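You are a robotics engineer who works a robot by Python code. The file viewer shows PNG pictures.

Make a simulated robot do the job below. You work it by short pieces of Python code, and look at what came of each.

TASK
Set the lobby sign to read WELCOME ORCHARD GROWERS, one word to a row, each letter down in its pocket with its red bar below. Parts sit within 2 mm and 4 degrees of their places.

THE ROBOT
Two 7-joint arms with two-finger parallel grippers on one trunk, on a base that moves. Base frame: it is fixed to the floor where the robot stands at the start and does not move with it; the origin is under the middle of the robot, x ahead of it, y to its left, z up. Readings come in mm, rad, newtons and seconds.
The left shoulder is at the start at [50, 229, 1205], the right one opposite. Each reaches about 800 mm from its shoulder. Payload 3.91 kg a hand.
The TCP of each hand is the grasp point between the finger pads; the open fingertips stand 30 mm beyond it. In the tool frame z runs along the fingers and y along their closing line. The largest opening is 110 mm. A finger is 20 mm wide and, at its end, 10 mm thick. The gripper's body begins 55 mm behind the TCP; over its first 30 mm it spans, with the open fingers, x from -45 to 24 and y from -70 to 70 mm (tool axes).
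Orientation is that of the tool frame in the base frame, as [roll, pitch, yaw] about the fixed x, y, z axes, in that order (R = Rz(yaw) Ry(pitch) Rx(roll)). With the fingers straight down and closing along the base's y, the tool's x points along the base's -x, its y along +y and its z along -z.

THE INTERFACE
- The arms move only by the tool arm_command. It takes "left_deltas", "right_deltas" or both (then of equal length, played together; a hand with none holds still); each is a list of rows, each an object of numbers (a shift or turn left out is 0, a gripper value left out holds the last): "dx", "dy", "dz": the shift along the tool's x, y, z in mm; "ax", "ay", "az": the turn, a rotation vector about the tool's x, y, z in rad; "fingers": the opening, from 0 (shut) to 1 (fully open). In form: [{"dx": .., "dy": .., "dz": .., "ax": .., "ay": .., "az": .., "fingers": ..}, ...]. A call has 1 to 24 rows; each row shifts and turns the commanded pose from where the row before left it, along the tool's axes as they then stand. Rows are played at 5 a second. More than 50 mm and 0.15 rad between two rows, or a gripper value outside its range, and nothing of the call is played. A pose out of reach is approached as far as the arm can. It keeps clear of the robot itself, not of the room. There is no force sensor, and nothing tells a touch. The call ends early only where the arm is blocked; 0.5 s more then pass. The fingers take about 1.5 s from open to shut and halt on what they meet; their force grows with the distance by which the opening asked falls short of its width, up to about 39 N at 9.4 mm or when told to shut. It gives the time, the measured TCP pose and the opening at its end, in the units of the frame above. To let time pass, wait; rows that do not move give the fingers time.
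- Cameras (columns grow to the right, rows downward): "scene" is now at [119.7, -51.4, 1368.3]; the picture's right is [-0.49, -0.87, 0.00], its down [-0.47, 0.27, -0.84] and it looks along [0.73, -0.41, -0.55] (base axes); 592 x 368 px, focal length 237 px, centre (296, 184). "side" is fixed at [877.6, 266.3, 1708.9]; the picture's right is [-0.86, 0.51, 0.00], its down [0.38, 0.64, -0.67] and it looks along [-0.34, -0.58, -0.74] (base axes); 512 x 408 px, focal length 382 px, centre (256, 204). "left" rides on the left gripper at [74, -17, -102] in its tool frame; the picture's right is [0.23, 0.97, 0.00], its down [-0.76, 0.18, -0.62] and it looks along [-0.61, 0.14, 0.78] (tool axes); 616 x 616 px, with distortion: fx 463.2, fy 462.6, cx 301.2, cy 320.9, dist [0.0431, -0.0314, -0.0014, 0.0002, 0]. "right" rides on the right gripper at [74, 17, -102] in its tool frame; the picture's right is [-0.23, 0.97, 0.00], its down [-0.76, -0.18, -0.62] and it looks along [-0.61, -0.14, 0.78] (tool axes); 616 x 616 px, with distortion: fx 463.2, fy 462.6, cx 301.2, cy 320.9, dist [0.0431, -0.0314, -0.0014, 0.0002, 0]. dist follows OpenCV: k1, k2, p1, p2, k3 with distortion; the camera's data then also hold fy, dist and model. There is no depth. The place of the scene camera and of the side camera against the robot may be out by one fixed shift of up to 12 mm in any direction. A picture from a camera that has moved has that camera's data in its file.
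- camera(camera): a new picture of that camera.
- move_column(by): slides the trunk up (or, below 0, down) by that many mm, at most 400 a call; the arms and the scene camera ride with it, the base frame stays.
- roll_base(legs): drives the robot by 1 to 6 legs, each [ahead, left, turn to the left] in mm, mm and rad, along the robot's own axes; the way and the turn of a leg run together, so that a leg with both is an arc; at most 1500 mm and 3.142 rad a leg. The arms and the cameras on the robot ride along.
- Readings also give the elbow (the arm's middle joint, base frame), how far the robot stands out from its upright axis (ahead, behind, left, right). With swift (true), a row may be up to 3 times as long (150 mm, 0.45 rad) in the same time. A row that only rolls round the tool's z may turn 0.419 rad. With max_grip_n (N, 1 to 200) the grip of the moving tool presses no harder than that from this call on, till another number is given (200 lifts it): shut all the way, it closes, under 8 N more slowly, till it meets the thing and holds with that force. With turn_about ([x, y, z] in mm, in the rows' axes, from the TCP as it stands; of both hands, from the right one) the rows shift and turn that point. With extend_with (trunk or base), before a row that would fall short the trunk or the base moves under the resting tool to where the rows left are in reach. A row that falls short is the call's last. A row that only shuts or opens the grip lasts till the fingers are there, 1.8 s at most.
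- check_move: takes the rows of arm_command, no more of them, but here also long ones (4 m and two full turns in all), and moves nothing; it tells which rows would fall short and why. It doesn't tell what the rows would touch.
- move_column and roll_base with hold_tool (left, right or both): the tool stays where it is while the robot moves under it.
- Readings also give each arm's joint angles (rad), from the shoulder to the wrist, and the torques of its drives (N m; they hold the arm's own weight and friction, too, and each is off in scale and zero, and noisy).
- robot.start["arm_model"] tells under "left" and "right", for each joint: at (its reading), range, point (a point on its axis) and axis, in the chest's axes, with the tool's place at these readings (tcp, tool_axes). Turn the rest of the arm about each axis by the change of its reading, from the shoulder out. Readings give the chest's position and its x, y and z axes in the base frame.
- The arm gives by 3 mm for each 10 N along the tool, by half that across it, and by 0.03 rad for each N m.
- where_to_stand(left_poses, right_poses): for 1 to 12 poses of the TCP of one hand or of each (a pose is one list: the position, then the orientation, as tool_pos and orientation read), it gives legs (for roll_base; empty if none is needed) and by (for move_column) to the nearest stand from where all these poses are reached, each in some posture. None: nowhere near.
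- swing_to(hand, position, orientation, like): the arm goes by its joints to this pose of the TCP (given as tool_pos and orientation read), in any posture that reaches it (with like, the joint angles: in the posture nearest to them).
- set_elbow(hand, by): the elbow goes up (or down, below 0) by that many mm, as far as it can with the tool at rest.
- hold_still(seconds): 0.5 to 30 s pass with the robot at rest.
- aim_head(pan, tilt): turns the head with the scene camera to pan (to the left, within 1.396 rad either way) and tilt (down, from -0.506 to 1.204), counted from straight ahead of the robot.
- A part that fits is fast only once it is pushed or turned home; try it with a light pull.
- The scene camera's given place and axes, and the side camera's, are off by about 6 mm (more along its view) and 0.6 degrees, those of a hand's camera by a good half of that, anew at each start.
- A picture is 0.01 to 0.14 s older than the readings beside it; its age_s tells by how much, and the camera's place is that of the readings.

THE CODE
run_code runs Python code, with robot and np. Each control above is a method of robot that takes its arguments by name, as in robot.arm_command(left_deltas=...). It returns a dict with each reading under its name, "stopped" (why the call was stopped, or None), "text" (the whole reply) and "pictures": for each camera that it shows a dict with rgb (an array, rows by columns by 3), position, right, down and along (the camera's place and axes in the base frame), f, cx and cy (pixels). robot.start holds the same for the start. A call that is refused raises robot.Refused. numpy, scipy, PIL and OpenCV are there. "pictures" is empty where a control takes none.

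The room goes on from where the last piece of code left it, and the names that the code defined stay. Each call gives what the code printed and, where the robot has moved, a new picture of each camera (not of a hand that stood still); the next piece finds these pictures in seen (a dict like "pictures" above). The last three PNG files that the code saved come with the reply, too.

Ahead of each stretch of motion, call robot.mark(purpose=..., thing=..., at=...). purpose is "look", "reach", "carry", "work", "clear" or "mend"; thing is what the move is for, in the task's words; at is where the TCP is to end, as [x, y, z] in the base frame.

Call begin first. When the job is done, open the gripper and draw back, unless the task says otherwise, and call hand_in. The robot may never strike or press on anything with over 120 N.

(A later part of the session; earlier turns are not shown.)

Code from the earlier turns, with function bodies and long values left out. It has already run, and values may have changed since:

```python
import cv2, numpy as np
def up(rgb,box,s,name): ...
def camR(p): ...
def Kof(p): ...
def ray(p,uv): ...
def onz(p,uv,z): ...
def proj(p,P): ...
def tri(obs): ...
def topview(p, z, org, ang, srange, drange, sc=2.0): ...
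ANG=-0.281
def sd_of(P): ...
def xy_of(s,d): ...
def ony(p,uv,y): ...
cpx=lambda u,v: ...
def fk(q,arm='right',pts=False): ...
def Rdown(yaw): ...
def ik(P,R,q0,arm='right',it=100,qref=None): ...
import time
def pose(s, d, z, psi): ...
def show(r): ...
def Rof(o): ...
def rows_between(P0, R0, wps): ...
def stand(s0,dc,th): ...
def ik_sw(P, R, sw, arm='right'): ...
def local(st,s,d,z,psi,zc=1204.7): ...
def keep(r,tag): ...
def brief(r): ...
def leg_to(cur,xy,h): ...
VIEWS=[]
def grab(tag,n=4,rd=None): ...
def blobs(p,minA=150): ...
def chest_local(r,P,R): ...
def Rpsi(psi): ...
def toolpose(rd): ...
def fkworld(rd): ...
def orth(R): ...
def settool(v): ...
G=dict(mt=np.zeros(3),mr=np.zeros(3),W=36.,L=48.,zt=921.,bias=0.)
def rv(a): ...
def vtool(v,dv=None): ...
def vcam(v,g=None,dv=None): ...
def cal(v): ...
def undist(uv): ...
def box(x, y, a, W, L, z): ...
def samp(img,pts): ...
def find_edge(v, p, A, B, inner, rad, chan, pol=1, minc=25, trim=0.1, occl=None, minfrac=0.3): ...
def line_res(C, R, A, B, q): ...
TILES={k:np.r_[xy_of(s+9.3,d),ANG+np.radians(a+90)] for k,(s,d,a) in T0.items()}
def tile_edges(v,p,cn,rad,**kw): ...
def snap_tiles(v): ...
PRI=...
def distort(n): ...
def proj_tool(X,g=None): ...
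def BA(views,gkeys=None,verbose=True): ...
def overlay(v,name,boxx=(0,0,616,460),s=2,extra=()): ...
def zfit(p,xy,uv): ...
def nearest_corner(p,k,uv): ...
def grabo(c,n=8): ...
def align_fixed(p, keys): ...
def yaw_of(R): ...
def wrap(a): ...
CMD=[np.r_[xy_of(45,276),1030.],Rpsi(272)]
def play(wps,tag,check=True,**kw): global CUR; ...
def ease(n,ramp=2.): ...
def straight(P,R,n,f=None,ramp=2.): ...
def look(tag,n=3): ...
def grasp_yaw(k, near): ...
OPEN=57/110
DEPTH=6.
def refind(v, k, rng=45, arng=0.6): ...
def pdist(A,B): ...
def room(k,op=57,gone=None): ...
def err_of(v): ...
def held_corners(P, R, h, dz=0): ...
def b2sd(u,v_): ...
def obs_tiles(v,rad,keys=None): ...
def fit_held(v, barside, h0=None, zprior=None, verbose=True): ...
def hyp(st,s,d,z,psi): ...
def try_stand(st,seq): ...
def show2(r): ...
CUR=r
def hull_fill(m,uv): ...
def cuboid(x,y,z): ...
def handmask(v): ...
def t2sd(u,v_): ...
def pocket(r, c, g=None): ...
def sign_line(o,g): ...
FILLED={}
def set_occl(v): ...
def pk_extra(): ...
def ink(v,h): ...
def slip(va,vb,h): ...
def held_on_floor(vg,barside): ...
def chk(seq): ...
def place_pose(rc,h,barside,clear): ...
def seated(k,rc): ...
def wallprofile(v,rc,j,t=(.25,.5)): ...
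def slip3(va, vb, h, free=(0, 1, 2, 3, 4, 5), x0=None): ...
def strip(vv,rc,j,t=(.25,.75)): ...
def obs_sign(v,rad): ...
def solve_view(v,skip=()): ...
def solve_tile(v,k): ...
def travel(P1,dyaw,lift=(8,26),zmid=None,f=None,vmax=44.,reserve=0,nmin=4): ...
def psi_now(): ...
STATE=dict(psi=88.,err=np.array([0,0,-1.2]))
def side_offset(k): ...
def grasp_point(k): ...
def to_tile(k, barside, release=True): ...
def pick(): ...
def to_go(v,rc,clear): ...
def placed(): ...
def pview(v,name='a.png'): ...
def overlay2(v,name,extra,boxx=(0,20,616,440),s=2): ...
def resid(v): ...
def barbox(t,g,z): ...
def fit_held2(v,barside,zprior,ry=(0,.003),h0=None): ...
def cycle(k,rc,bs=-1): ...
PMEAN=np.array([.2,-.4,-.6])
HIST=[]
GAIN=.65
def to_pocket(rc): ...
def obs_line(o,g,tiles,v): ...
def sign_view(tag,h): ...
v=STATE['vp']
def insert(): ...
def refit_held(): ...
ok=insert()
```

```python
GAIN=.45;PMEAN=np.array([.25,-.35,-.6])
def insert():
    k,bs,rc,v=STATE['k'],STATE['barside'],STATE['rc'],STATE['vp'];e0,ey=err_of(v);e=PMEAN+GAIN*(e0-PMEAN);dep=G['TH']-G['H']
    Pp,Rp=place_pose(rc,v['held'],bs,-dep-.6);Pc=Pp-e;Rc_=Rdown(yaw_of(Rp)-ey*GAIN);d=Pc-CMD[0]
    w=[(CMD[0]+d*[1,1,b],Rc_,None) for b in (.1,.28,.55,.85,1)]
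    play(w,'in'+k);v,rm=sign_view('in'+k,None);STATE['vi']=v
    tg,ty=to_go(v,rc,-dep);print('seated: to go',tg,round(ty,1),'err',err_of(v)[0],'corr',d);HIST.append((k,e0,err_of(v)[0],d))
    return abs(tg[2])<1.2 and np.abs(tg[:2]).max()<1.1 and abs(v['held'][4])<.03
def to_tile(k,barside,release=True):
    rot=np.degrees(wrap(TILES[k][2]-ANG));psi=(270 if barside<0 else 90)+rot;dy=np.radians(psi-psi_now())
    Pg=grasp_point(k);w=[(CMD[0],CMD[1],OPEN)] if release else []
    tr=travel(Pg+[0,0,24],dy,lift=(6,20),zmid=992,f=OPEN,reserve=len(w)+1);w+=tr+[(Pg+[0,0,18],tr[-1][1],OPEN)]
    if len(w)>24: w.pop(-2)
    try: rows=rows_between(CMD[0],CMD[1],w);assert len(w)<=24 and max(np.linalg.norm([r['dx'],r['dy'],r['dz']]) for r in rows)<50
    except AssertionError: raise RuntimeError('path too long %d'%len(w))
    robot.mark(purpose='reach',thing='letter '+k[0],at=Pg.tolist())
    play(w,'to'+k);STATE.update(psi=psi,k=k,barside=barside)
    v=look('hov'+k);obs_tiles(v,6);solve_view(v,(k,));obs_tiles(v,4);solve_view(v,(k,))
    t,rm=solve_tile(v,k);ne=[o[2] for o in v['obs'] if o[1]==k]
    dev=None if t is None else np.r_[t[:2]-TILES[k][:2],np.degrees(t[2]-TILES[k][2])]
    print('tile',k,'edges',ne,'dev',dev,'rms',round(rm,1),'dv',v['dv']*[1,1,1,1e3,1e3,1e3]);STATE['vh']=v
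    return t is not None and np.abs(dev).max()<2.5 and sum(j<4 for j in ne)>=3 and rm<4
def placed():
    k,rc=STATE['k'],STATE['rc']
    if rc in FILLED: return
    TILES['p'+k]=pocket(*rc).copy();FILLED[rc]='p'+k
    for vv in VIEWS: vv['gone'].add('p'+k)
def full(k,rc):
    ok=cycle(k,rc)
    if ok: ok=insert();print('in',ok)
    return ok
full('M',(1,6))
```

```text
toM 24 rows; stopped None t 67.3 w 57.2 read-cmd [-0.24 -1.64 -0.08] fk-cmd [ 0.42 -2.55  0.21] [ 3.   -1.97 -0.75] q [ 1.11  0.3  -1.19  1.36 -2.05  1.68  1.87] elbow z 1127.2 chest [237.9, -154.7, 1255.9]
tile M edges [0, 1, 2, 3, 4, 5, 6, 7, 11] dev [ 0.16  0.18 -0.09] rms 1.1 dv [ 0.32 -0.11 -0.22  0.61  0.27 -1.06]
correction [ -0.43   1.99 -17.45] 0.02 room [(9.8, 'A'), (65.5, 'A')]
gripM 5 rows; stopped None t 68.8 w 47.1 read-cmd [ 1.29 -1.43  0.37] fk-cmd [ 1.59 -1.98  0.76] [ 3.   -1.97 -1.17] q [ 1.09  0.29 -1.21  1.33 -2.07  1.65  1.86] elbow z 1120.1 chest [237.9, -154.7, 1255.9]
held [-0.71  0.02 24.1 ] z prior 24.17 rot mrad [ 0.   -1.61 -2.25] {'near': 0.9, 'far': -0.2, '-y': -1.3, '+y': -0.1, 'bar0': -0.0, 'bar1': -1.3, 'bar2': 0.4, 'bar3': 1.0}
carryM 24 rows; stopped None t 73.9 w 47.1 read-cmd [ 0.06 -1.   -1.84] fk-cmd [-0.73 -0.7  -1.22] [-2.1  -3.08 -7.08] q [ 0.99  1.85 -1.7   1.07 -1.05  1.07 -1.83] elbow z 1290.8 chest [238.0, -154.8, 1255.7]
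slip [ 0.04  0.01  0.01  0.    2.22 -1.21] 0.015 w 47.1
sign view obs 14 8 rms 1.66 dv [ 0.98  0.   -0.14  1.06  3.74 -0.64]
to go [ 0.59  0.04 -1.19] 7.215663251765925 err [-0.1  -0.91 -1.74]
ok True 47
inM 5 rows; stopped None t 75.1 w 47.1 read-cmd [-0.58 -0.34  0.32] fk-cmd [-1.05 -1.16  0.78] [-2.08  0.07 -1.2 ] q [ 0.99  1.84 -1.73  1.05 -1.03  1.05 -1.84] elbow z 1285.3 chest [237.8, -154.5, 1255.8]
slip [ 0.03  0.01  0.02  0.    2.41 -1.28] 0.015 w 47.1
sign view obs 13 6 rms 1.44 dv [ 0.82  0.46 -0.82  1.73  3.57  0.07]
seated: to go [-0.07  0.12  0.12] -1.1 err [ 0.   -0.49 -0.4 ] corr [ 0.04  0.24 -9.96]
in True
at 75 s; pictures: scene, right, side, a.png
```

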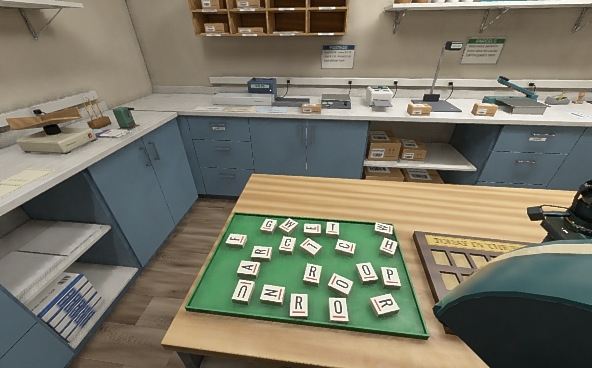

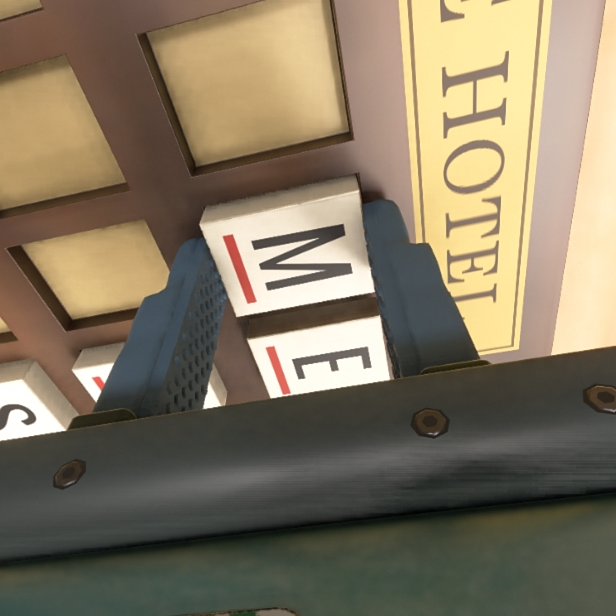

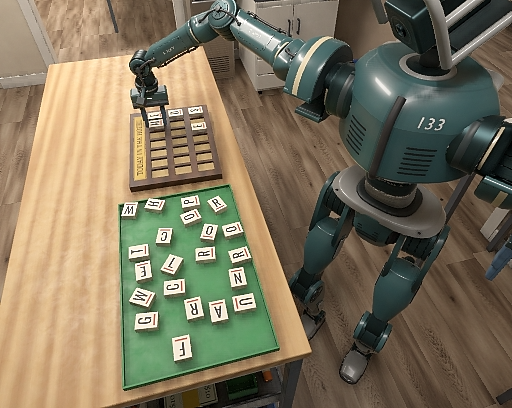

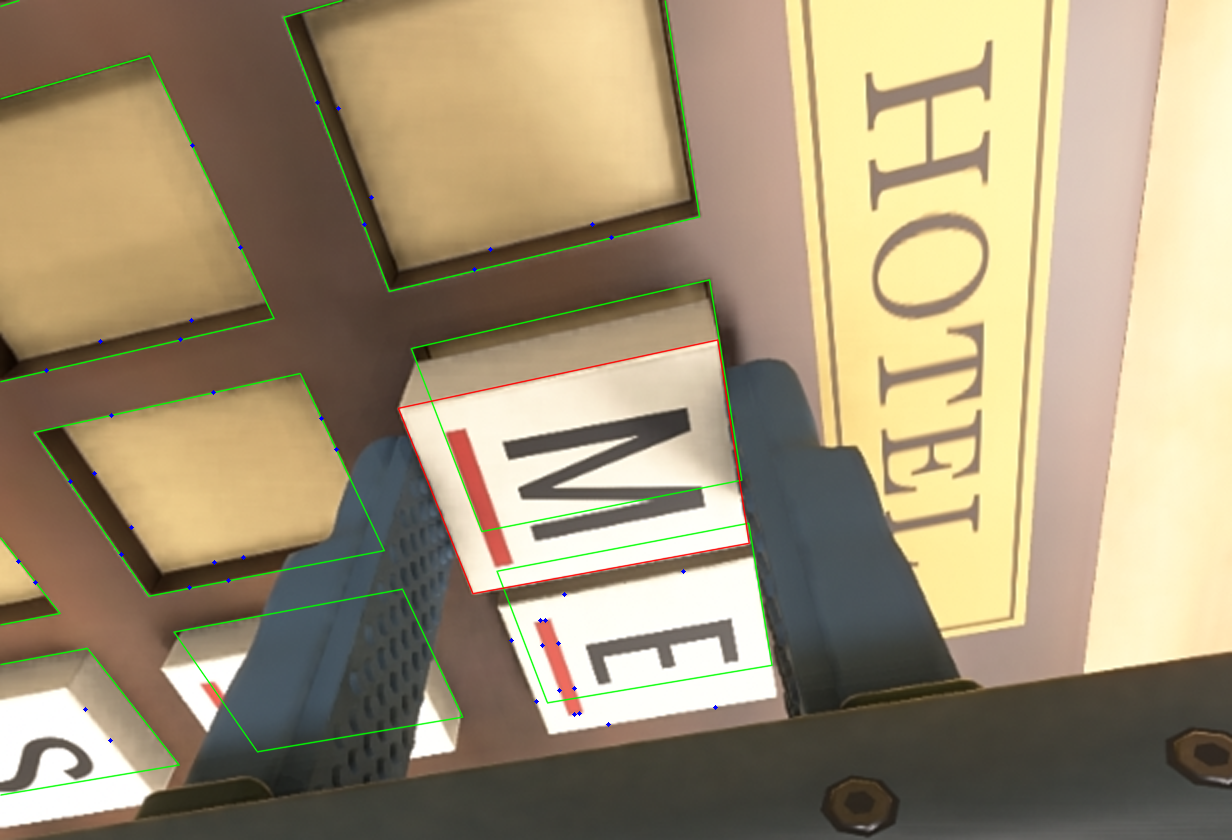

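```python
print(full('R4',(3,6)))
```

```text
toR4 17 rows; stopped None t 79.2 w 57.0 read-cmd [ 0.13 -1.58 -1.34] fk-cmd [-0.06 -2.67 -0.98] [-0.25 -5.03  0.96] q [ 0.71  1.65 -1.17  2.35 -1.87  1.2   1.05] elbow z 1267.3 chest [238.2, -155.0, 1257.0]
tile R4 edges [0, 1, 2, 3, 4, 5, 6, 7, 11] dev [ 0.05  0.02 -0.38] rms 1.1 dv [-0.47 -0.02  0.19 -0.01 -0.46 -0.26]
correction [ -0.47   2.1  -16.87] -0.35 room [(24.3, 'P'), (39.6, 'O1')]
gripR4 5 rows; stopped None t 80.6 w 46.9 read-cmd [-0.49 -1.17  0.12] fk-cmd [ 0.12 -1.28 -0.76] [ 2.83 -3.84 -1.91] q [ 0.68  1.61 -1.2   2.33 -1.93  1.18  1.08] elbow z 1255.4 chest [238.3, -155.0, 1257.0]
held [ 0.19  0.05 23.75] z prior 23.99 rot mrad [ 0.39 -2.71 -2.99] {'near': 0.6, 'far': 0.0, '-y': -1.2, '+y': 0.3, 'bar0': 0.1, 'bar1': -0.7, 'bar2': 0.8, 'bar3': 0.8}
carryR4 18 rows; stopped None t 84.5 w 46.9 read-cmd [ 0.01 -0.8  -1.15] fk-cmd [ 0.17 -1.11 -1.57] [-2.95  3.74 -6.2 ] q [ 1.11  2.27 -1.88  1.59 -1.22  0.92 -1.74] elbow z 1331.5 chest [238.0, -154.6, 1255.3]
slip [-0.02  0.01  0.    0.    3.81 -0.44] 0.016 w 46.9
sign view obs 8 17 rms 1.48 dv [-0.4  -0.11  0.14 -2.68 -0.42 -0.17]
to go [ 1.1  -0.36 -0.85] 4.444004854740058 err [ 0.26 -1.48 -1.47]
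ok True 64
inR4 5 rows; stopped None t 85.8 w 46.9 read-cmd [-1.21  0.36  1.41] fk-cmd [-0.06 -0.56 -0.54] [ 1.07 -3.09 -2.02] q [ 1.12  2.25 -1.91  1.58 -1.22  0.9  -1.75] elbow z 1327.4 chest [237.9, -154.4, 1255.3]
slip [-0.01  0.01  0.    0.    4.86 -0.33] 0.018 w 46.9
sign view obs 10 15 rms 1.43 dv [-0.29 -0.03  0.07 -2.54  0.01 -0.14]
seated: to go [0.18 0.47 0.01] 0.1 err [-0.25 -0.88 -0.38] corr [  0.02   0.54 -10.16]
in True
True
at 86 s; pictures: scene, right, side, a.png
```

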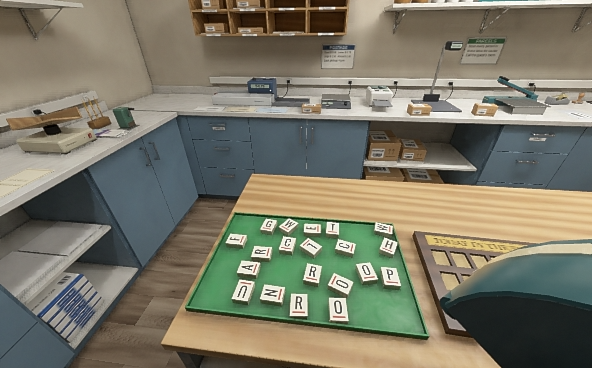

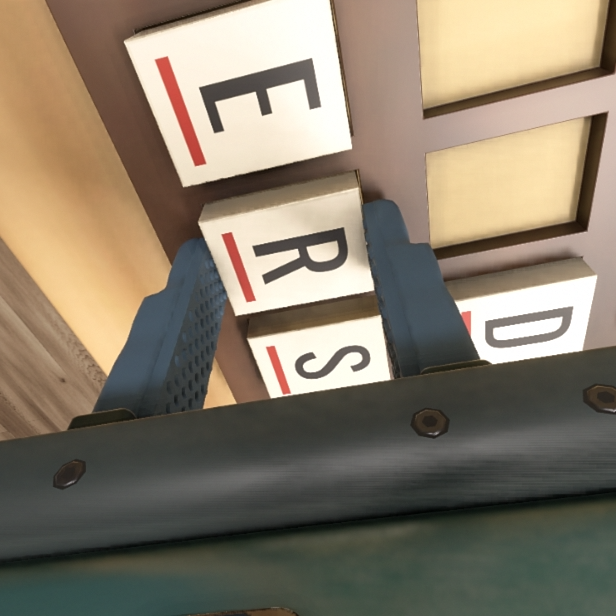

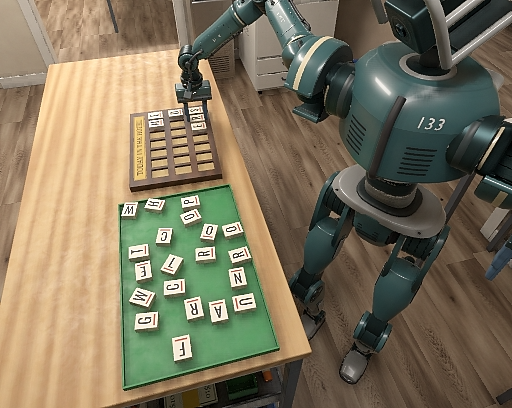

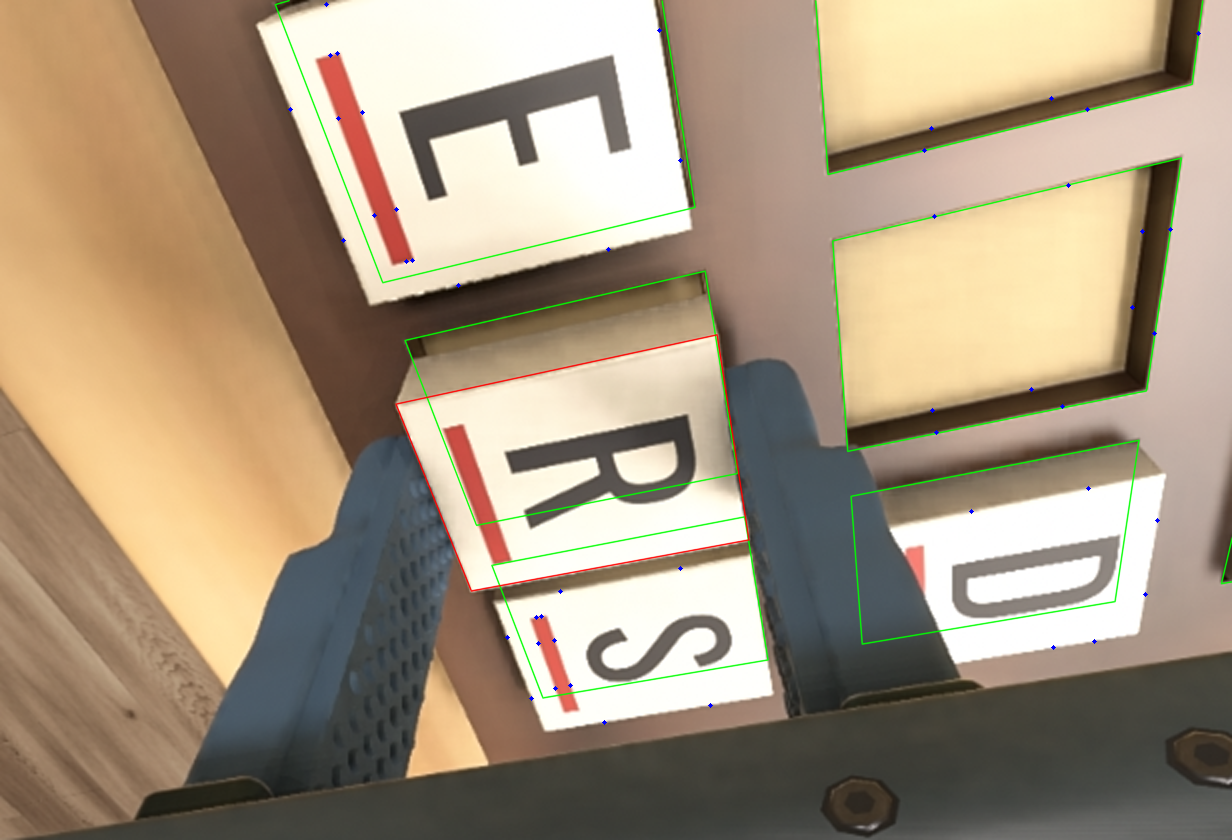

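```python
PMEAN=np.array([.15,-.5,-.6]);PRI['dummy']=(0.,1.);G['dummy']=0.
BAfull=BA
def issign(v): return any(o[0]=='sign' or o[1].startswith('p') for o in v['obs'])
def BAw(v):
    ks={o[1] for o in v['obs'] if o[0]=='tile'}
    vs=[u for u in VIEWS if u is v or (issign(u)==issign(v) and any(o[0]=='tile' and o[1] in ks for o in u['obs']))]
    BAfull(vs,gkeys=['dummy'],verbose=False)
def BA(views,gkeys=None,verbose=True):
    if verbose: return BAfull(views,gkeys,verbose)
    BAw(views[-1])
print(full('R2',(2,6)))
```

```text
toR2 20 rows; stopped None t 90.5 w 57.0 read-cmd [ 1.1  -1.3  -1.89] fk-cmd [ 0.46 -1.92 -1.36] [-1.03 -2.38 -5.53] q [ 0.98  1.04 -1.2   1.97 -1.89  1.55  0.07] elbow z 1168.0 chest [237.9, -154.5, 1255.3]
tile R2 edges [0, 1, 2, 3, 4, 5, 6, 7, 11] dev [ 0.06 -0.02  0.15] rms 1.4 dv [ 0.37  0.08 -0.13 -1.07 -0.18  0.74]
correction [ -1.31   1.99 -16.83] 0.31 room [(16.4, 'L'), (18.0, 'R3')]
gripR2 5 rows; stopped None t 91.9 w 47.1 read-cmd [ 0.4  -0.39 -0.46] fk-cmd [ 0.38 -1.7  -0.52] [ 0.3  -1.86 -0.87] q [ 0.96  1.02 -1.21  1.95 -1.92  1.52  0.06] elbow z 1159.5 chest [237.9, -154.5, 1255.3]
held [-0.46  0.04 24.54] z prior 24.26 rot mrad [-0.13  1.25 -4.03] {'near': -1.0, 'far': -0.2, '-y': -0.9, '+y': -0.3, 'bar0': 0.3, 'bar1': 0.4, 'bar2': 0.6, 'bar3': -0.4}
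carryR2 21 rows; stopped None t 96.6 w 47.1 read-cmd [ 0.05 -0.59  0.59] fk-cmd [ 0.86 -0.22 -1.13] [-7.14  0.75 -5.84] q [ 1.11  2.08 -1.81  1.36 -1.17  1.   -1.75] elbow z 1313.8 chest [239.0, -153.1, 1256.9]
slip [ 0.02  0.    0.03  0.    0.5  -0.38] 0.007 w 47.1
sign view obs 7 26 rms 1.08 dv [-0.03 -0.58 -0.11 -0.39 -0.18  0.85]
to go [ 1.02 -0.53 -0.43] 5.018530571800461 err [ 0.32 -1.64 -1.02]
ok True 24
inR2 5 rows; stopped None t 97.7 w 47.1 read-cmd [-0.27 -1.31 -0.38] fk-cmd [ 1.16  0.92 -0.42] [ 4.3   0.24 -0.1 ] q [ 1.12  2.06 -1.84  1.35 -1.16  0.98 -1.77] elbow z 1310.7 chest [239.1, -153.1, 1256.8]
slip [ 0.02  0.01  0.02  0.    0.22 -0.41] 0.007 w 47.1
sign view obs 8 25 rms 1.52 dv [-0.72 -0.27  0.46 -0.48  0.47  1.03]
seated: to go [-0.09 -0.18  0.28] -4.1 err [ 0.42 -0.98  0.09] corr [ -0.08   0.51 -10.34]
in True
True
at 98 s; pictures: scene, right, side, a.png
```

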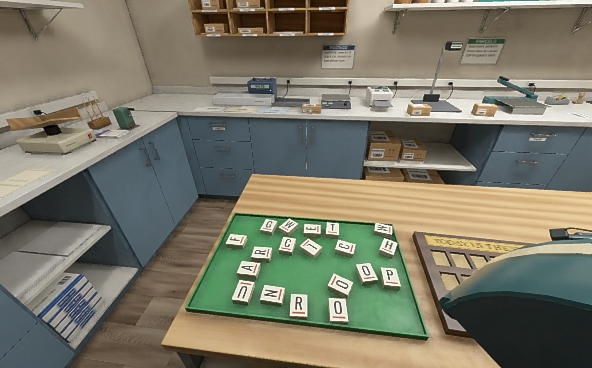

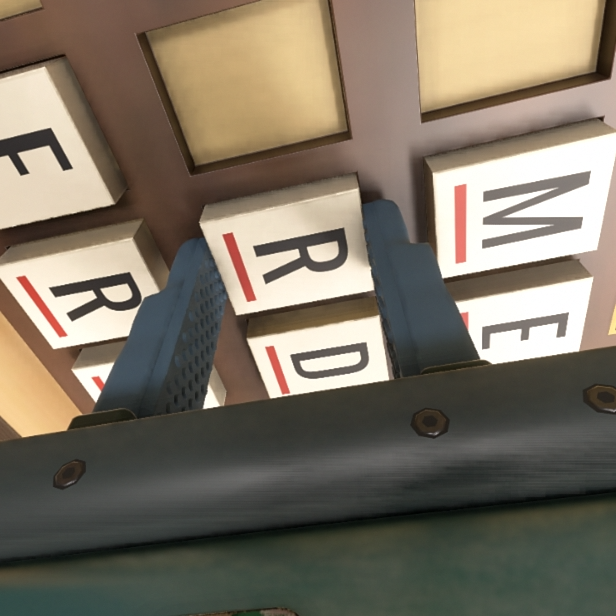

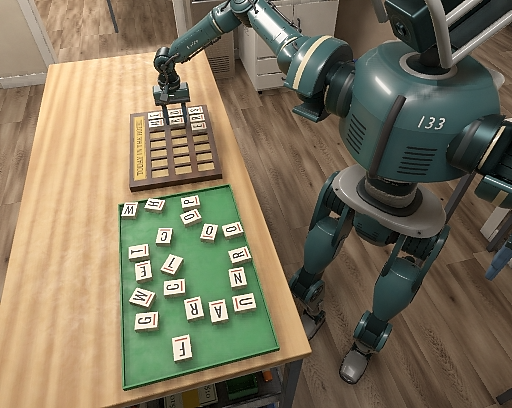

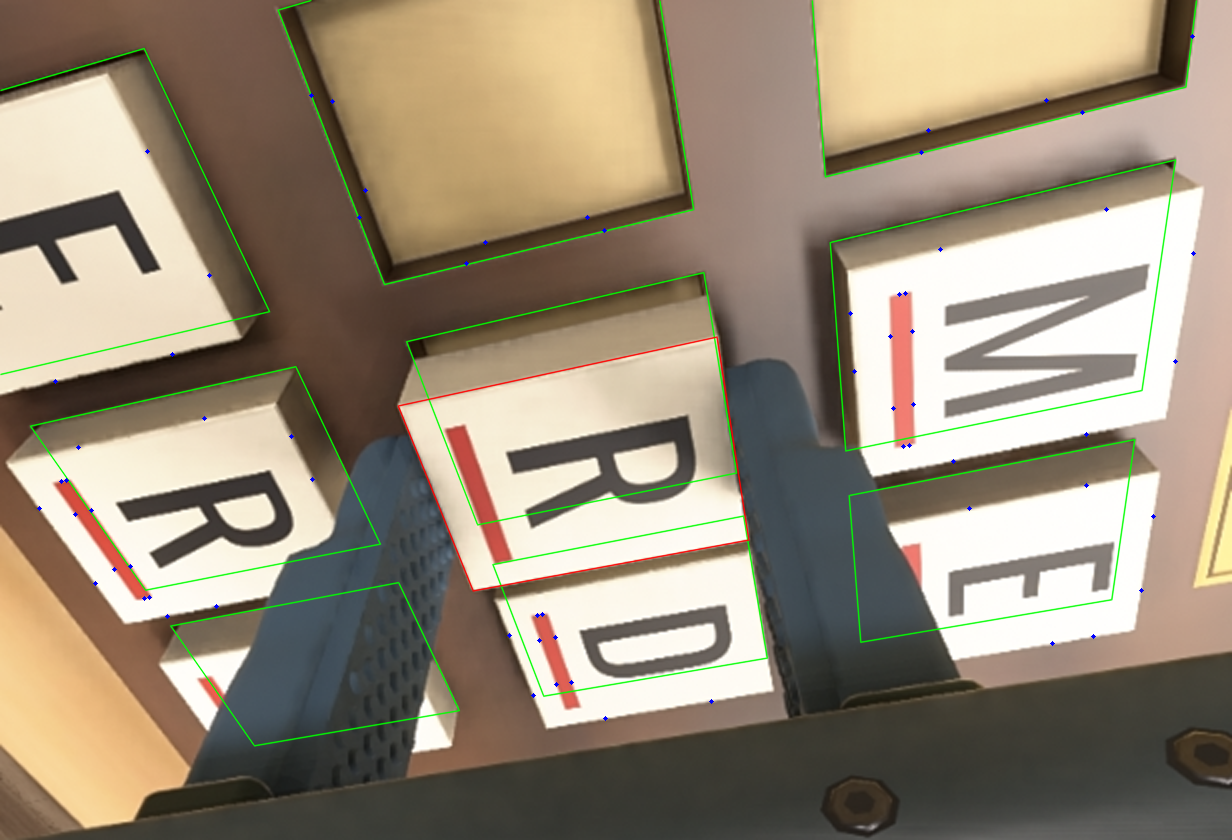

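```python
PMEAN=np.array([.2,-.6,-.5]);TMEAN=np.array([.6,-1.4,-.4])
def to_tile(k,barside,release=True):
    rot=np.degrees(wrap(TILES[k][2]-ANG));psi=(270 if barside<0 else 90)+rot;dy=np.radians(psi-psi_now())
    Pg=grasp_point(k)-TMEAN;w=[(CMD[0],CMD[1],OPEN)] if release else []
    tr=travel(Pg+[0,0,24],dy,lift=(6,20),zmid=992,f=OPEN,reserve=len(w)+1);w+=tr+[(Pg+[0,0,18],tr[-1][1],OPEN)]
    if len(w)>24: w.pop(-2)
    try: rows=rows_between(CMD[0],CMD[1],w);assert len(w)<=24 and max(np.linalg.norm([r['dx'],r['dy'],r['dz']]) for r in rows)<50
    except AssertionError: raise RuntimeError('path too long %d'%len(w))
    robot.mark(purpose='reach',thing='letter '+k[0],at=Pg.tolist())
    play(w,'to'+k);STATE.update(psi=psi,k=k,barside=barside)
    v=look('hov'+k);obs_tiles(v,6);solve_view(v,(k,));obs_tiles(v,4);solve_view(v,(k,))
    t,rm=solve_tile(v,k);ne=[o[2] for o in v['obs'] if o[1]==k]
    dev=None if t is None else np.r_[t[:2]-TILES[k][:2],np.degrees(t[2]-TILES[k][2])]
    print('tile',k,'edges',ne,'dev',dev,'rms',round(rm,1),'dv',v['dv']*[1,1,1,1e3,1e3,1e3]);STATE['vh']=v
    return t is not None and np.abs(dev).max()<2.5 and sum(j<4 for j in ne)>=3 and rm<4
print(full('O1',(1,5)))
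```

```text
toO1 19 rows; stopped None t 102.1 w 57.0 read-cmd [ 0.53 -1.16  0.51] fk-cmd [ 0.15 -1.51  0.43] [-2.99 -2.72  0.39] q [ 0.81  1.25 -1.07  2.15 -1.89  1.5   1.89] elbow z 1183.5 chest [238.6, -154.9, 1254.9]
tile O1 edges [0, 1, 2, 3, 4, 5, 6, 7, 11] dev [ 0.07 -0.04 -0.04] rms 1.0 dv [-0.44  0.5   0.57  0.18  0.93 -0.78]
correction [  0.41  -0.06 -18.71] 0.05 room [(19.9, 'O3'), (40.1, 'O3')]
gripO1 5 rows; stopped None t 103.8 w 46.9 read-cmd [-0.28  0.5  -0.68] fk-cmd [ 1.04 -0.91 -0.36] [-1.72 -1.17  1.52] q [ 0.78  1.24 -1.09  2.13 -1.93  1.46  1.88] elbow z 1178.8 chest [238.7, -154.9, 1254.9]
held [ 0.22  0.05 22.55] z prior 23.31 rot mrad [ 0.61 -4.45 -0.55] {'near': 1.5, 'far': 0.2, '-y': -1.7, '+y': 0.5, 'bar0': -0.1, 'bar1': -1.6, 'bar2': 0.8, 'bar3': 1.0}
carryO1 19 rows; stopped None t 108.0 w 46.9 read-cmd [ 0.61  0.33 -0.13] fk-cmd [ 1.5  -1.66 -0.26] [ 0.44 -1.83 -3.32] q [ 0.92  1.89 -1.6   1.25 -1.13  1.03 -1.66] elbow z 1301.7 chest [238.7, -154.9, 1255.4]
slip [ 0.    0.01  0.01  0.    2.06 -0.51] 0.01 w 46.9
sign view obs 13 7 rms 1.52 dv [ 0.01  0.17 -0.7   1.28  4.48 -1.41]
to go [ 0.52 -1.07 -0.76] 4.488845268915576 err [ 1.05 -1.44 -1.27]
ok True 22
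inO1 5 rows; stopped None t 109.5 w 46.9 read-cmd [ 0.4  -0.85  0.76] fk-cmd [ 1.01 -1.63  0.43] [ 3.92 -4.04 -4.35] q [ 0.92  1.87 -1.62  1.24 -1.12  1.01 -1.67] elbow z 1297.6 chest [238.6, -154.8, 1255.4]
slip [ 0.    0.    0.    0.    3.59 -0.43] 0.013 w 46.9
sign view obs 13 6 rms 1.43 dv [-0.43 -0.15 -0.68  0.72  4.06 -1.1 ]
seated: to go [ 0.34 -0.48  0.5 ] 4.2 err [ 0.93 -1.46  0.25] corr [ -0.38   0.38 -10.18]
in True
True
at 109 s; pictures: scene, right, side, a.png
```

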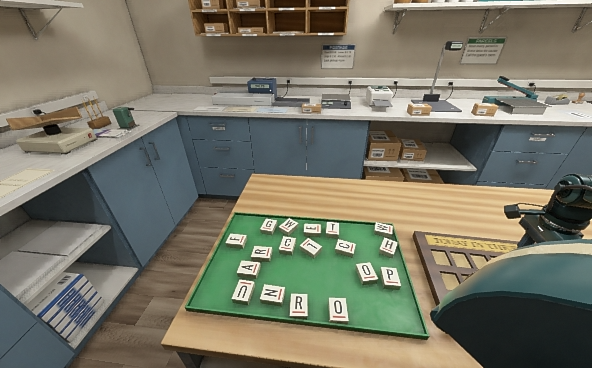

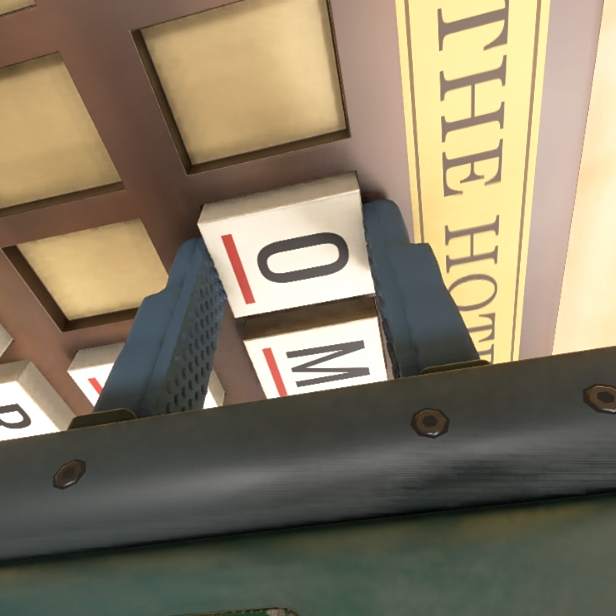

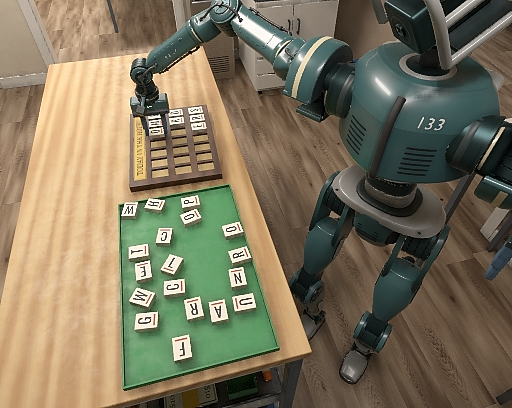

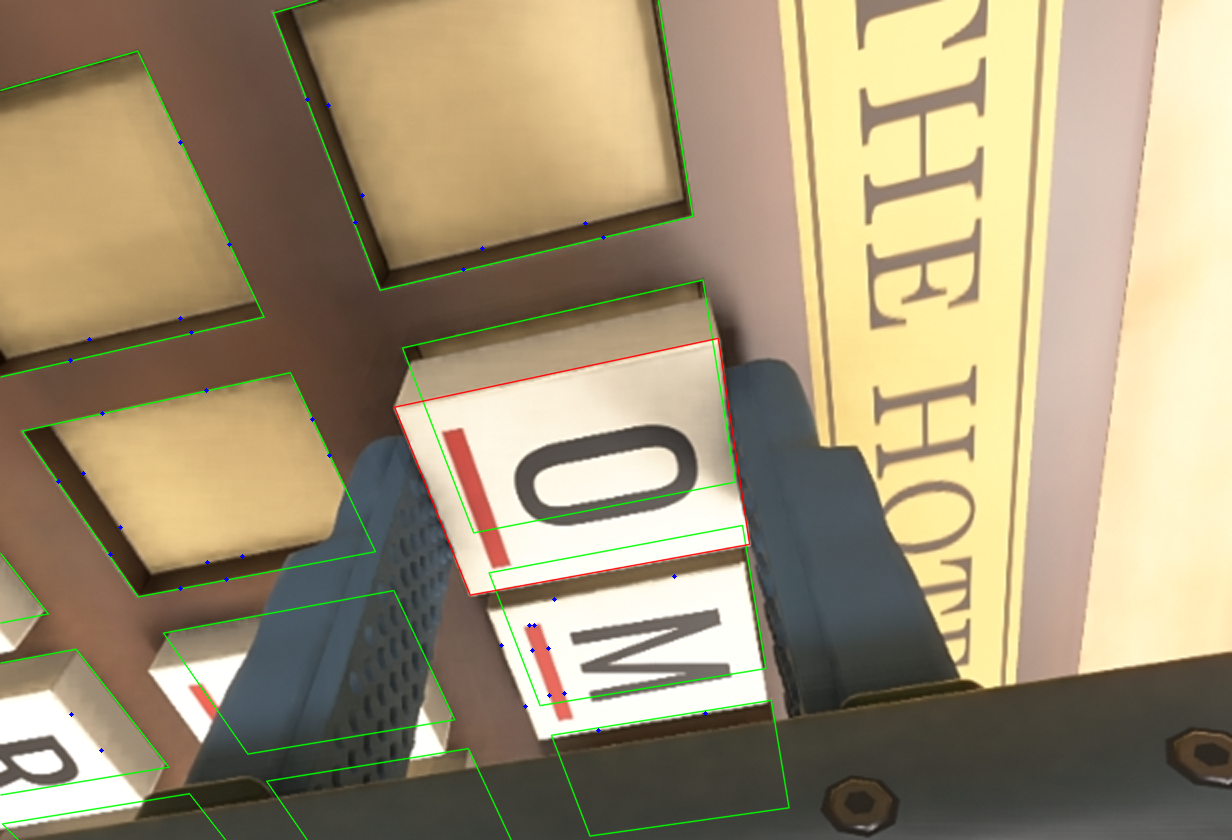

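```python
t0=time.time();BAfull(VIEWS);print(time.time()-t0)
def regress():
    A=[];B=[]
    for i,vv in enumerate(VIEWS):
        if vv['tag'].startswith('in'):
            a,b=err_of(VIEWS[i-1])[0],err_of(vv)[0];A.append(a);B.append(b);print(vv['tag'],a,b,(vv['cmd'][0]-VIEWS[i-1]['cmd'][0])[:2])
    A,B=np.array(A),np.array(B);ma,mb=A.mean(0),B.mean(0);k=((A-ma)*(B-mb))[:,:2].sum()/((A-ma)**2)[:,:2].sum();print(ma,mb,k,(B-mb-k*(A-ma)).std(0));return ma,mb,k
ma,mb,kk=regress()
print({k:seated(k,rc) for rc,k in FILLED.items()})
```

```text
rms 1.09 2081 4
mt=[-1.05  2.51 -0.33]±[0.1  0.09 0.55]; mr=[-0.08 -2.81 -7.97]±[0.21 0.26 0.56]; W=35.912±[0.02]; L=47.893±[0.02]; zt=922.494±[0.56]; bias=0.136±[0.01]; fy=0.907±[0.14]; fx=-0.192±[0.12]; fz=0.034±[0.49]; bl=26.023±[0.03]; bt=3.301±[0.02]; by=16.799±[0.01]; TH=16.121±[0.02]; bbias=-0.158±[0.03]; sx=590.18±[0.12]; sy=-711.006±[0.11]; sa=-0.322±[0.]; zs=922.928±[0.56]; px=46.952±[0.02]; py=69.067±[0.04]; pw=37.268±[0.03]; pl=49.419±[0.03]; pd=6.227±[0.03]; sb1=-0.041±[0.04]; sb2=-0.212±[0.05]; pm=0.807±[0.02]; bz=0.522±[0.01]; bx=-0.04±[0.01]; H=10.667±[0.04]; dummy=0.0±[1.]
hovR2 33 [ 0.43  0.16 -0.06 -1.   -0.64  0.86]
gripR2 15 [ 0.   -0.45 -0.35 -1.22 -0.3   0.35]
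hovPR2 33 [ 0.09 -0.55 -0.06  0.4  -0.04  0.55]
inR2 33 [-0.66 -0.22  0.44 -0.25 -0.49  0.79]
hovO1 20 [-0.42  0.47  0.46  0.17  0.35 -0.58]
gripO1 7 [-0.21 -0.19  0.1  -0.19  0.53 -0.11]
hovPO1 20 [ 0.11  0.32 -0.56  1.26  3.51 -1.11]
inO1 19 [-0.34 -0.01 -0.59  0.63  3.62 -0.93]
18.18615698814392
inS [-0.3  -0.21 -0.98] [-0.11 -0.38 -0.97] [-0.04  0.57]
inE2 [-0.25 -0.71  0.09] [ 0.16 -0.13  0.73] [1.1  0.24]
inE3 [ 1.35 -0.23 -0.79] [ 0.68 -0.3  -0.01] [-1.6   1.03]
inD [-0.35 -0.39 -1.96] [ 0.35 -0.47 -0.61] [ 0.35 -0.38]
inM [-0.05 -0.84 -1.62] [ 0.04 -0.42 -0.27] [0.04 0.24]
inR4 [ 0.33 -1.42 -1.43] [-0.17 -0.83 -0.32] [0.02 0.54]
inR2 [ 0.38 -1.58 -1.05] [ 0.49 -0.93  0.08] [-0.08  0.51]
inO1 [ 1.14 -1.3  -1.18] [ 1.02 -1.32  0.34] [-0.38  0.38]
[ 0.28 -0.83 -1.12] [ 0.31 -0.6  -0.13] 0.49737911522791434 [0.26 0.24 0.39]
{'pS': array([ 0.36,  0.29, -0.2 ]), 'pE2': array([-0.43,  0.37,  0.26]), 'pE3': array([ 0.31, -0.52,  0.06]), 'pD': array([-0.11,  0.5 ,  0.12]), 'pM': array([ 0.16, -0.28,  0.08]), 'pR4': array([ 0.46, -0.4 ,  0.11]), 'pR2': array([ 0.07, -0.06, -0.01])}
at 109 s; pictures: none, as the robot has not moved
```

```python
PMEAN=np.array([.33,-.8,-.9]);MA=np.array([.3,-.9,-1.1]);MB=np.array([.33,-.68,-.3]);GAIN=.55
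def insert():
    k,bs,rc,v=STATE['k'],STATE['barside'],STATE['rc'],STATE['vp'];e0,ey=err_of(v);e=MB+GAIN*(e0-MA);dep=G['TH']-G['H']
    Pp,Rp=place_pose(rc,v['held'],bs,-dep-.6);Pc=Pp-e;Rc_=Rdown(yaw_of(Rp)-ey*GAIN);d=Pc-CMD[0]
    w=[(CMD[0]+d*[1,1,b],Rc_,None) for b in (.1,.28,.55,.85,1)]
    play(w,'in'+k);v,rm=sign_view('in'+k,None);STATE['vi']=v
    tg,ty=to_go(v,rc,-dep);print('seated: to go',tg,round(ty,1),'err',err_of(v)[0],'corr',d);HIST.append((k,e0,err_of(v)[0],d))
    return abs(tg[2])<1.2 and np.abs(tg[:2]).max()<1.1 and abs(v['held'][4])<.03
print(full('A',(2,5)))
```

```text
toA 23 rows; stopped None t 114.8 w 57.1 read-cmd [-0.79 -0.32 -1.19] fk-cmd [ 0.21 -0.18 -1.55] [-3.08 -1.12  0.65] q [ 1.15  0.53 -1.29  1.53 -1.93  1.62 -1.54] elbow z 1151.1 chest [237.3, -153.8, 1254.7]
tile A edges [0, 1, 2, 3, 4, 5, 6, 7, 11] dev [-0.02 -0.15 -0.16] rms 1.9 dv [ 0.05 -0.15  0.55 -0.55  0.81 -0.48]
correction [ -0.11  -0.84 -17.53] -0.05 room [(31.1, 'U'), (24.5, 'R1')]
gripA 5 rows; stopped None t 116.1 w 47.3 read-cmd [ 0.21 -0.38  0.54] fk-cmd [-0.64 -0.58 -1.01] [ 4.07 -2.35  2.58] q [ 1.13  0.53 -1.3   1.53 -1.96  1.58 -1.54] elbow z 1143.6 chest [237.4, -153.8, 1254.7]
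held [-0.28  0.01 24.48] z prior 24.27 rot mrad [ 0.51  1.56 -2.5 ] {'near': -1.0, 'far': -0.2, '-y': 1.0, '+y': -0.3, 'bar0': 1.0, 'bar1': 0.5, 'bar2': 0.4, 'bar3': -0.5}
carryA 24 rows; stopped None t 121.2 w 47.3 read-cmd [ 0.82  0.4  -2.13] fk-cmd [ 1.9   0.47 -2.44] [-1.14 -3.41  2.46] q [ 0.95  2.09 -1.71  1.54 -1.18  0.92 -1.6 ] elbow z 1330.5 chest [239.1, -153.7, 1254.5]
slip [ 0.06  0.01  0.03  0.    3.16 -0.21] 0.013 w 47.3
sign view obs 11 25 rms 1.4 dv [-0.59 -0.91  0.08 -0.82 -0.62  0.77]
to go [-0.28 -0.98 -0.98] -2.189991673578362 err [ 1.35 -0.84 -1.87]
ok True 25
inA 5 rows; stopped None t 122.4 w 47.3 read-cmd [ 1.7  -0.55 -0.3 ] fk-cmd [1.87 0.01 0.06] [-1.14 -3.41  3.67] q [ 0.95  2.07 -1.73  1.53 -1.18  0.9  -1.6 ] elbow z 1326.5 chest [239.0, -153.6, 1254.6]
slip [ 0.06  0.01  0.02  0.    3.37 -0.05] 0.013 w 47.3
sign view obs 10 23 rms 1.28 dv [-0.51 -0.03  0.37 -0.22 -0.92 -0.25]
seated: to go [-0.13 -0.29  0.06] -2.8 err [ 1.23 -0.61 -0.07] corr [ -0.58  -0.15 -10.73]
in True
True
at 122 s; pictures: scene, right, side, a.png
```

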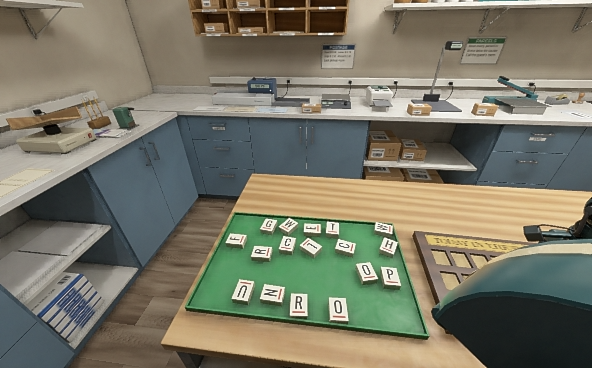

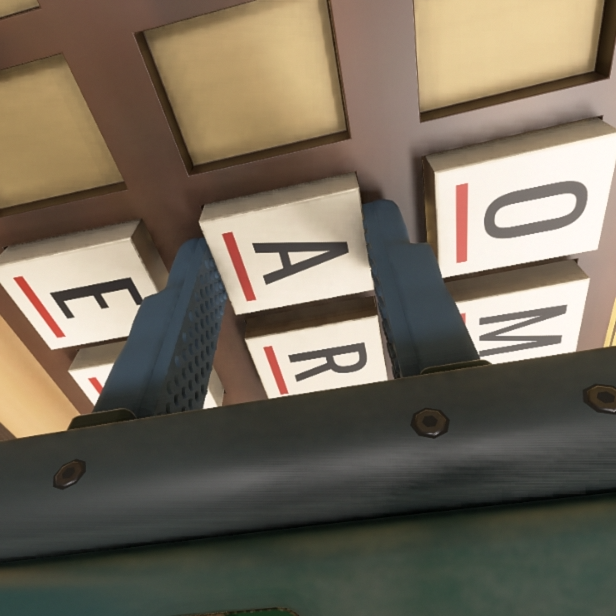

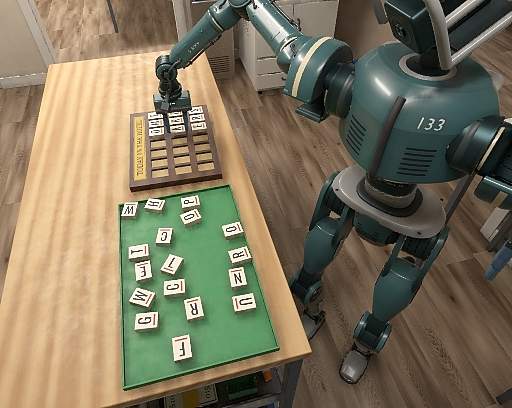

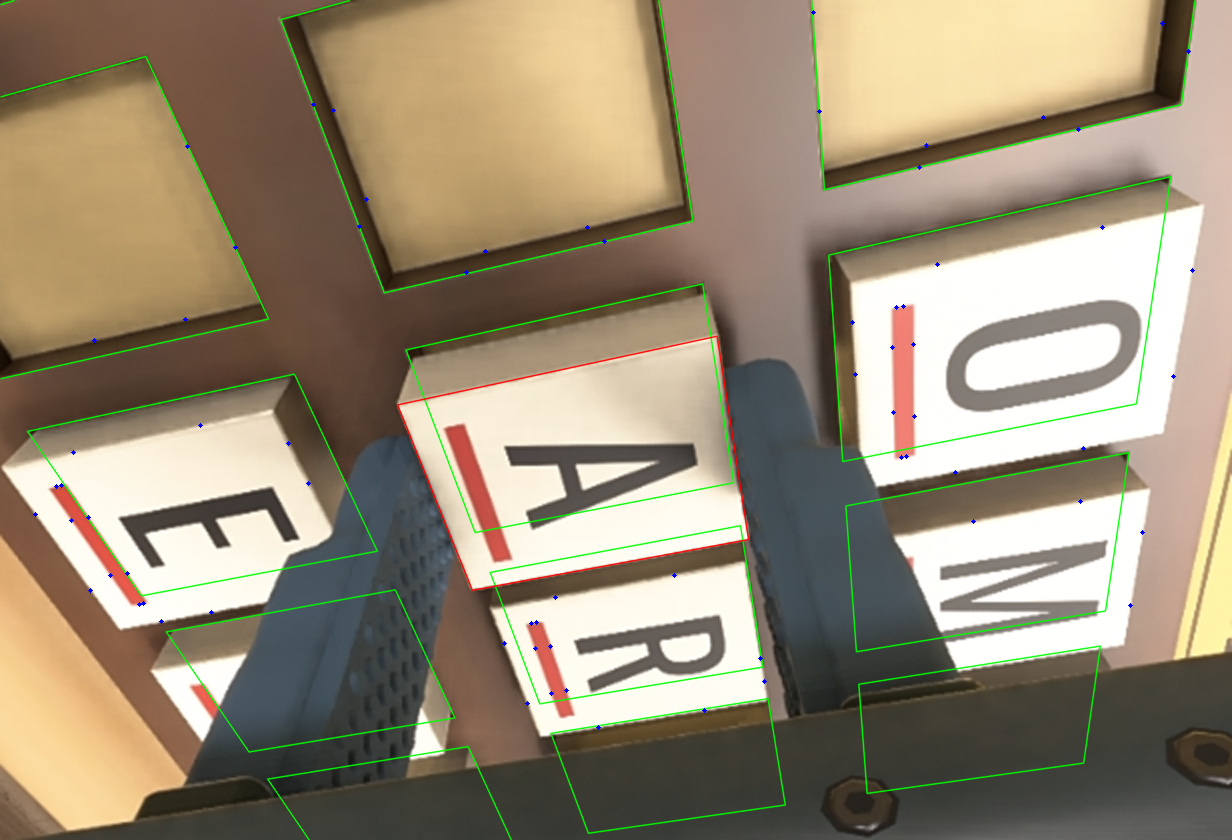

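```python
MA=np.array([.55,-.9,-1.2]);MB=np.array([.55,-.68,-.3]);PMEAN=np.array([.6,-.8,-1.]);TMEAN=np.array([.5,-1.,-.5])
print(full('W1',(3,4)))
```

```text
toW1 21 rows; stopped None t 127.3 w 57.0 read-cmd [-2.58  0.53 -0.89] fk-cmd [-1.59  0.72  0.55] [ 0.91 -1.88  1.12] q [ 1.16  0.61 -1.13  1.09 -1.96  1.58  0.01] elbow z 1158.6 chest [238.2, -154.3, 1256.8]
tile W1 edges [0, 1, 2, 3, 4, 5, 6, 7, 11] dev [-0.05  0.06 -0.08] rms 1.3 dv [ 0.55  0.48  0.2  -0.01  0.35 -0.05]
correction [  2.02  -1.83 -17.7 ] -0.05 room [(24.2, 'E1'), (10.5, 'C1')]
gripW1 5 rows; stopped None t 128.8 w 46.9 read-cmd [ 0.11 -0.64  0.51] fk-cmd [-0.22 -1.07  1.55] [ 0.24 -1.14  2.08] q [ 1.14  0.59 -1.13  1.04 -1.97  1.55 -0.02] elbow z 1155.0 chest [238.1, -154.4, 1256.8]
held [ 0.07  0.03 25.2 ] z prior 24.62 rot mrad [-0.21  0.89 -5.87] {'near': -1.1, 'far': -0.3, '-y': -0.8, '+y': -0.8, 'bar0': 0.5, 'bar1': 0.6, 'bar2': 0.5, 'bar3': -0.1}
carryW1 22 rows; stopped None t 133.5 w 46.9 read-cmd [-0.4   0.33  0.15] fk-cmd [-0.41 -1.5  -0.33] [-3.68 -1.49 -1.16] q [ 0.93  2.26 -1.75  1.91 -1.35  0.81 -1.37] elbow z 1365.4 chest [237.8, -154.8, 1257.1]
slip [ 0.03 -0.01  0.02  0.    3.47  0.02] 0.018 w 46.9
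sign view obs 14 9 rms 1.48 dv [-0.21 -0.16 -0.08 -1.69 -2.78  0.81]
to go [0.26 0.18 0.43] 2.59204950966474 err [ 0.35 -0.98 -0.57]
ok True 24
inW1 5 rows; stopped None t 134.7 w 46.9 read-cmd [ 0.34 -0.89  1.15] fk-cmd [-0.44 -1.48  0.29] [-3.69 -4.65 -2.59] q [ 0.94  2.24 -1.78  1.89 -1.35  0.78 -1.38] elbow z 1357.2 chest [237.7, -154.0, 1256.6]
slip [ 0.02 -0.02  0.02  0.    1.83 -0.23] 0.013 w 46.9
sign view obs 14 7 rms 1.57 dv [ 0.11  0.57  0.24 -1.51 -2.37  0.71]
seated: to go [ 0.32 -0.12 -0.04] 1.0 err [ 0.45 -1.07  0.61] corr [  0.16  -0.07 -11.6 ]
in True
True
at 135 s; pictures: scene, right, side, a.png
```

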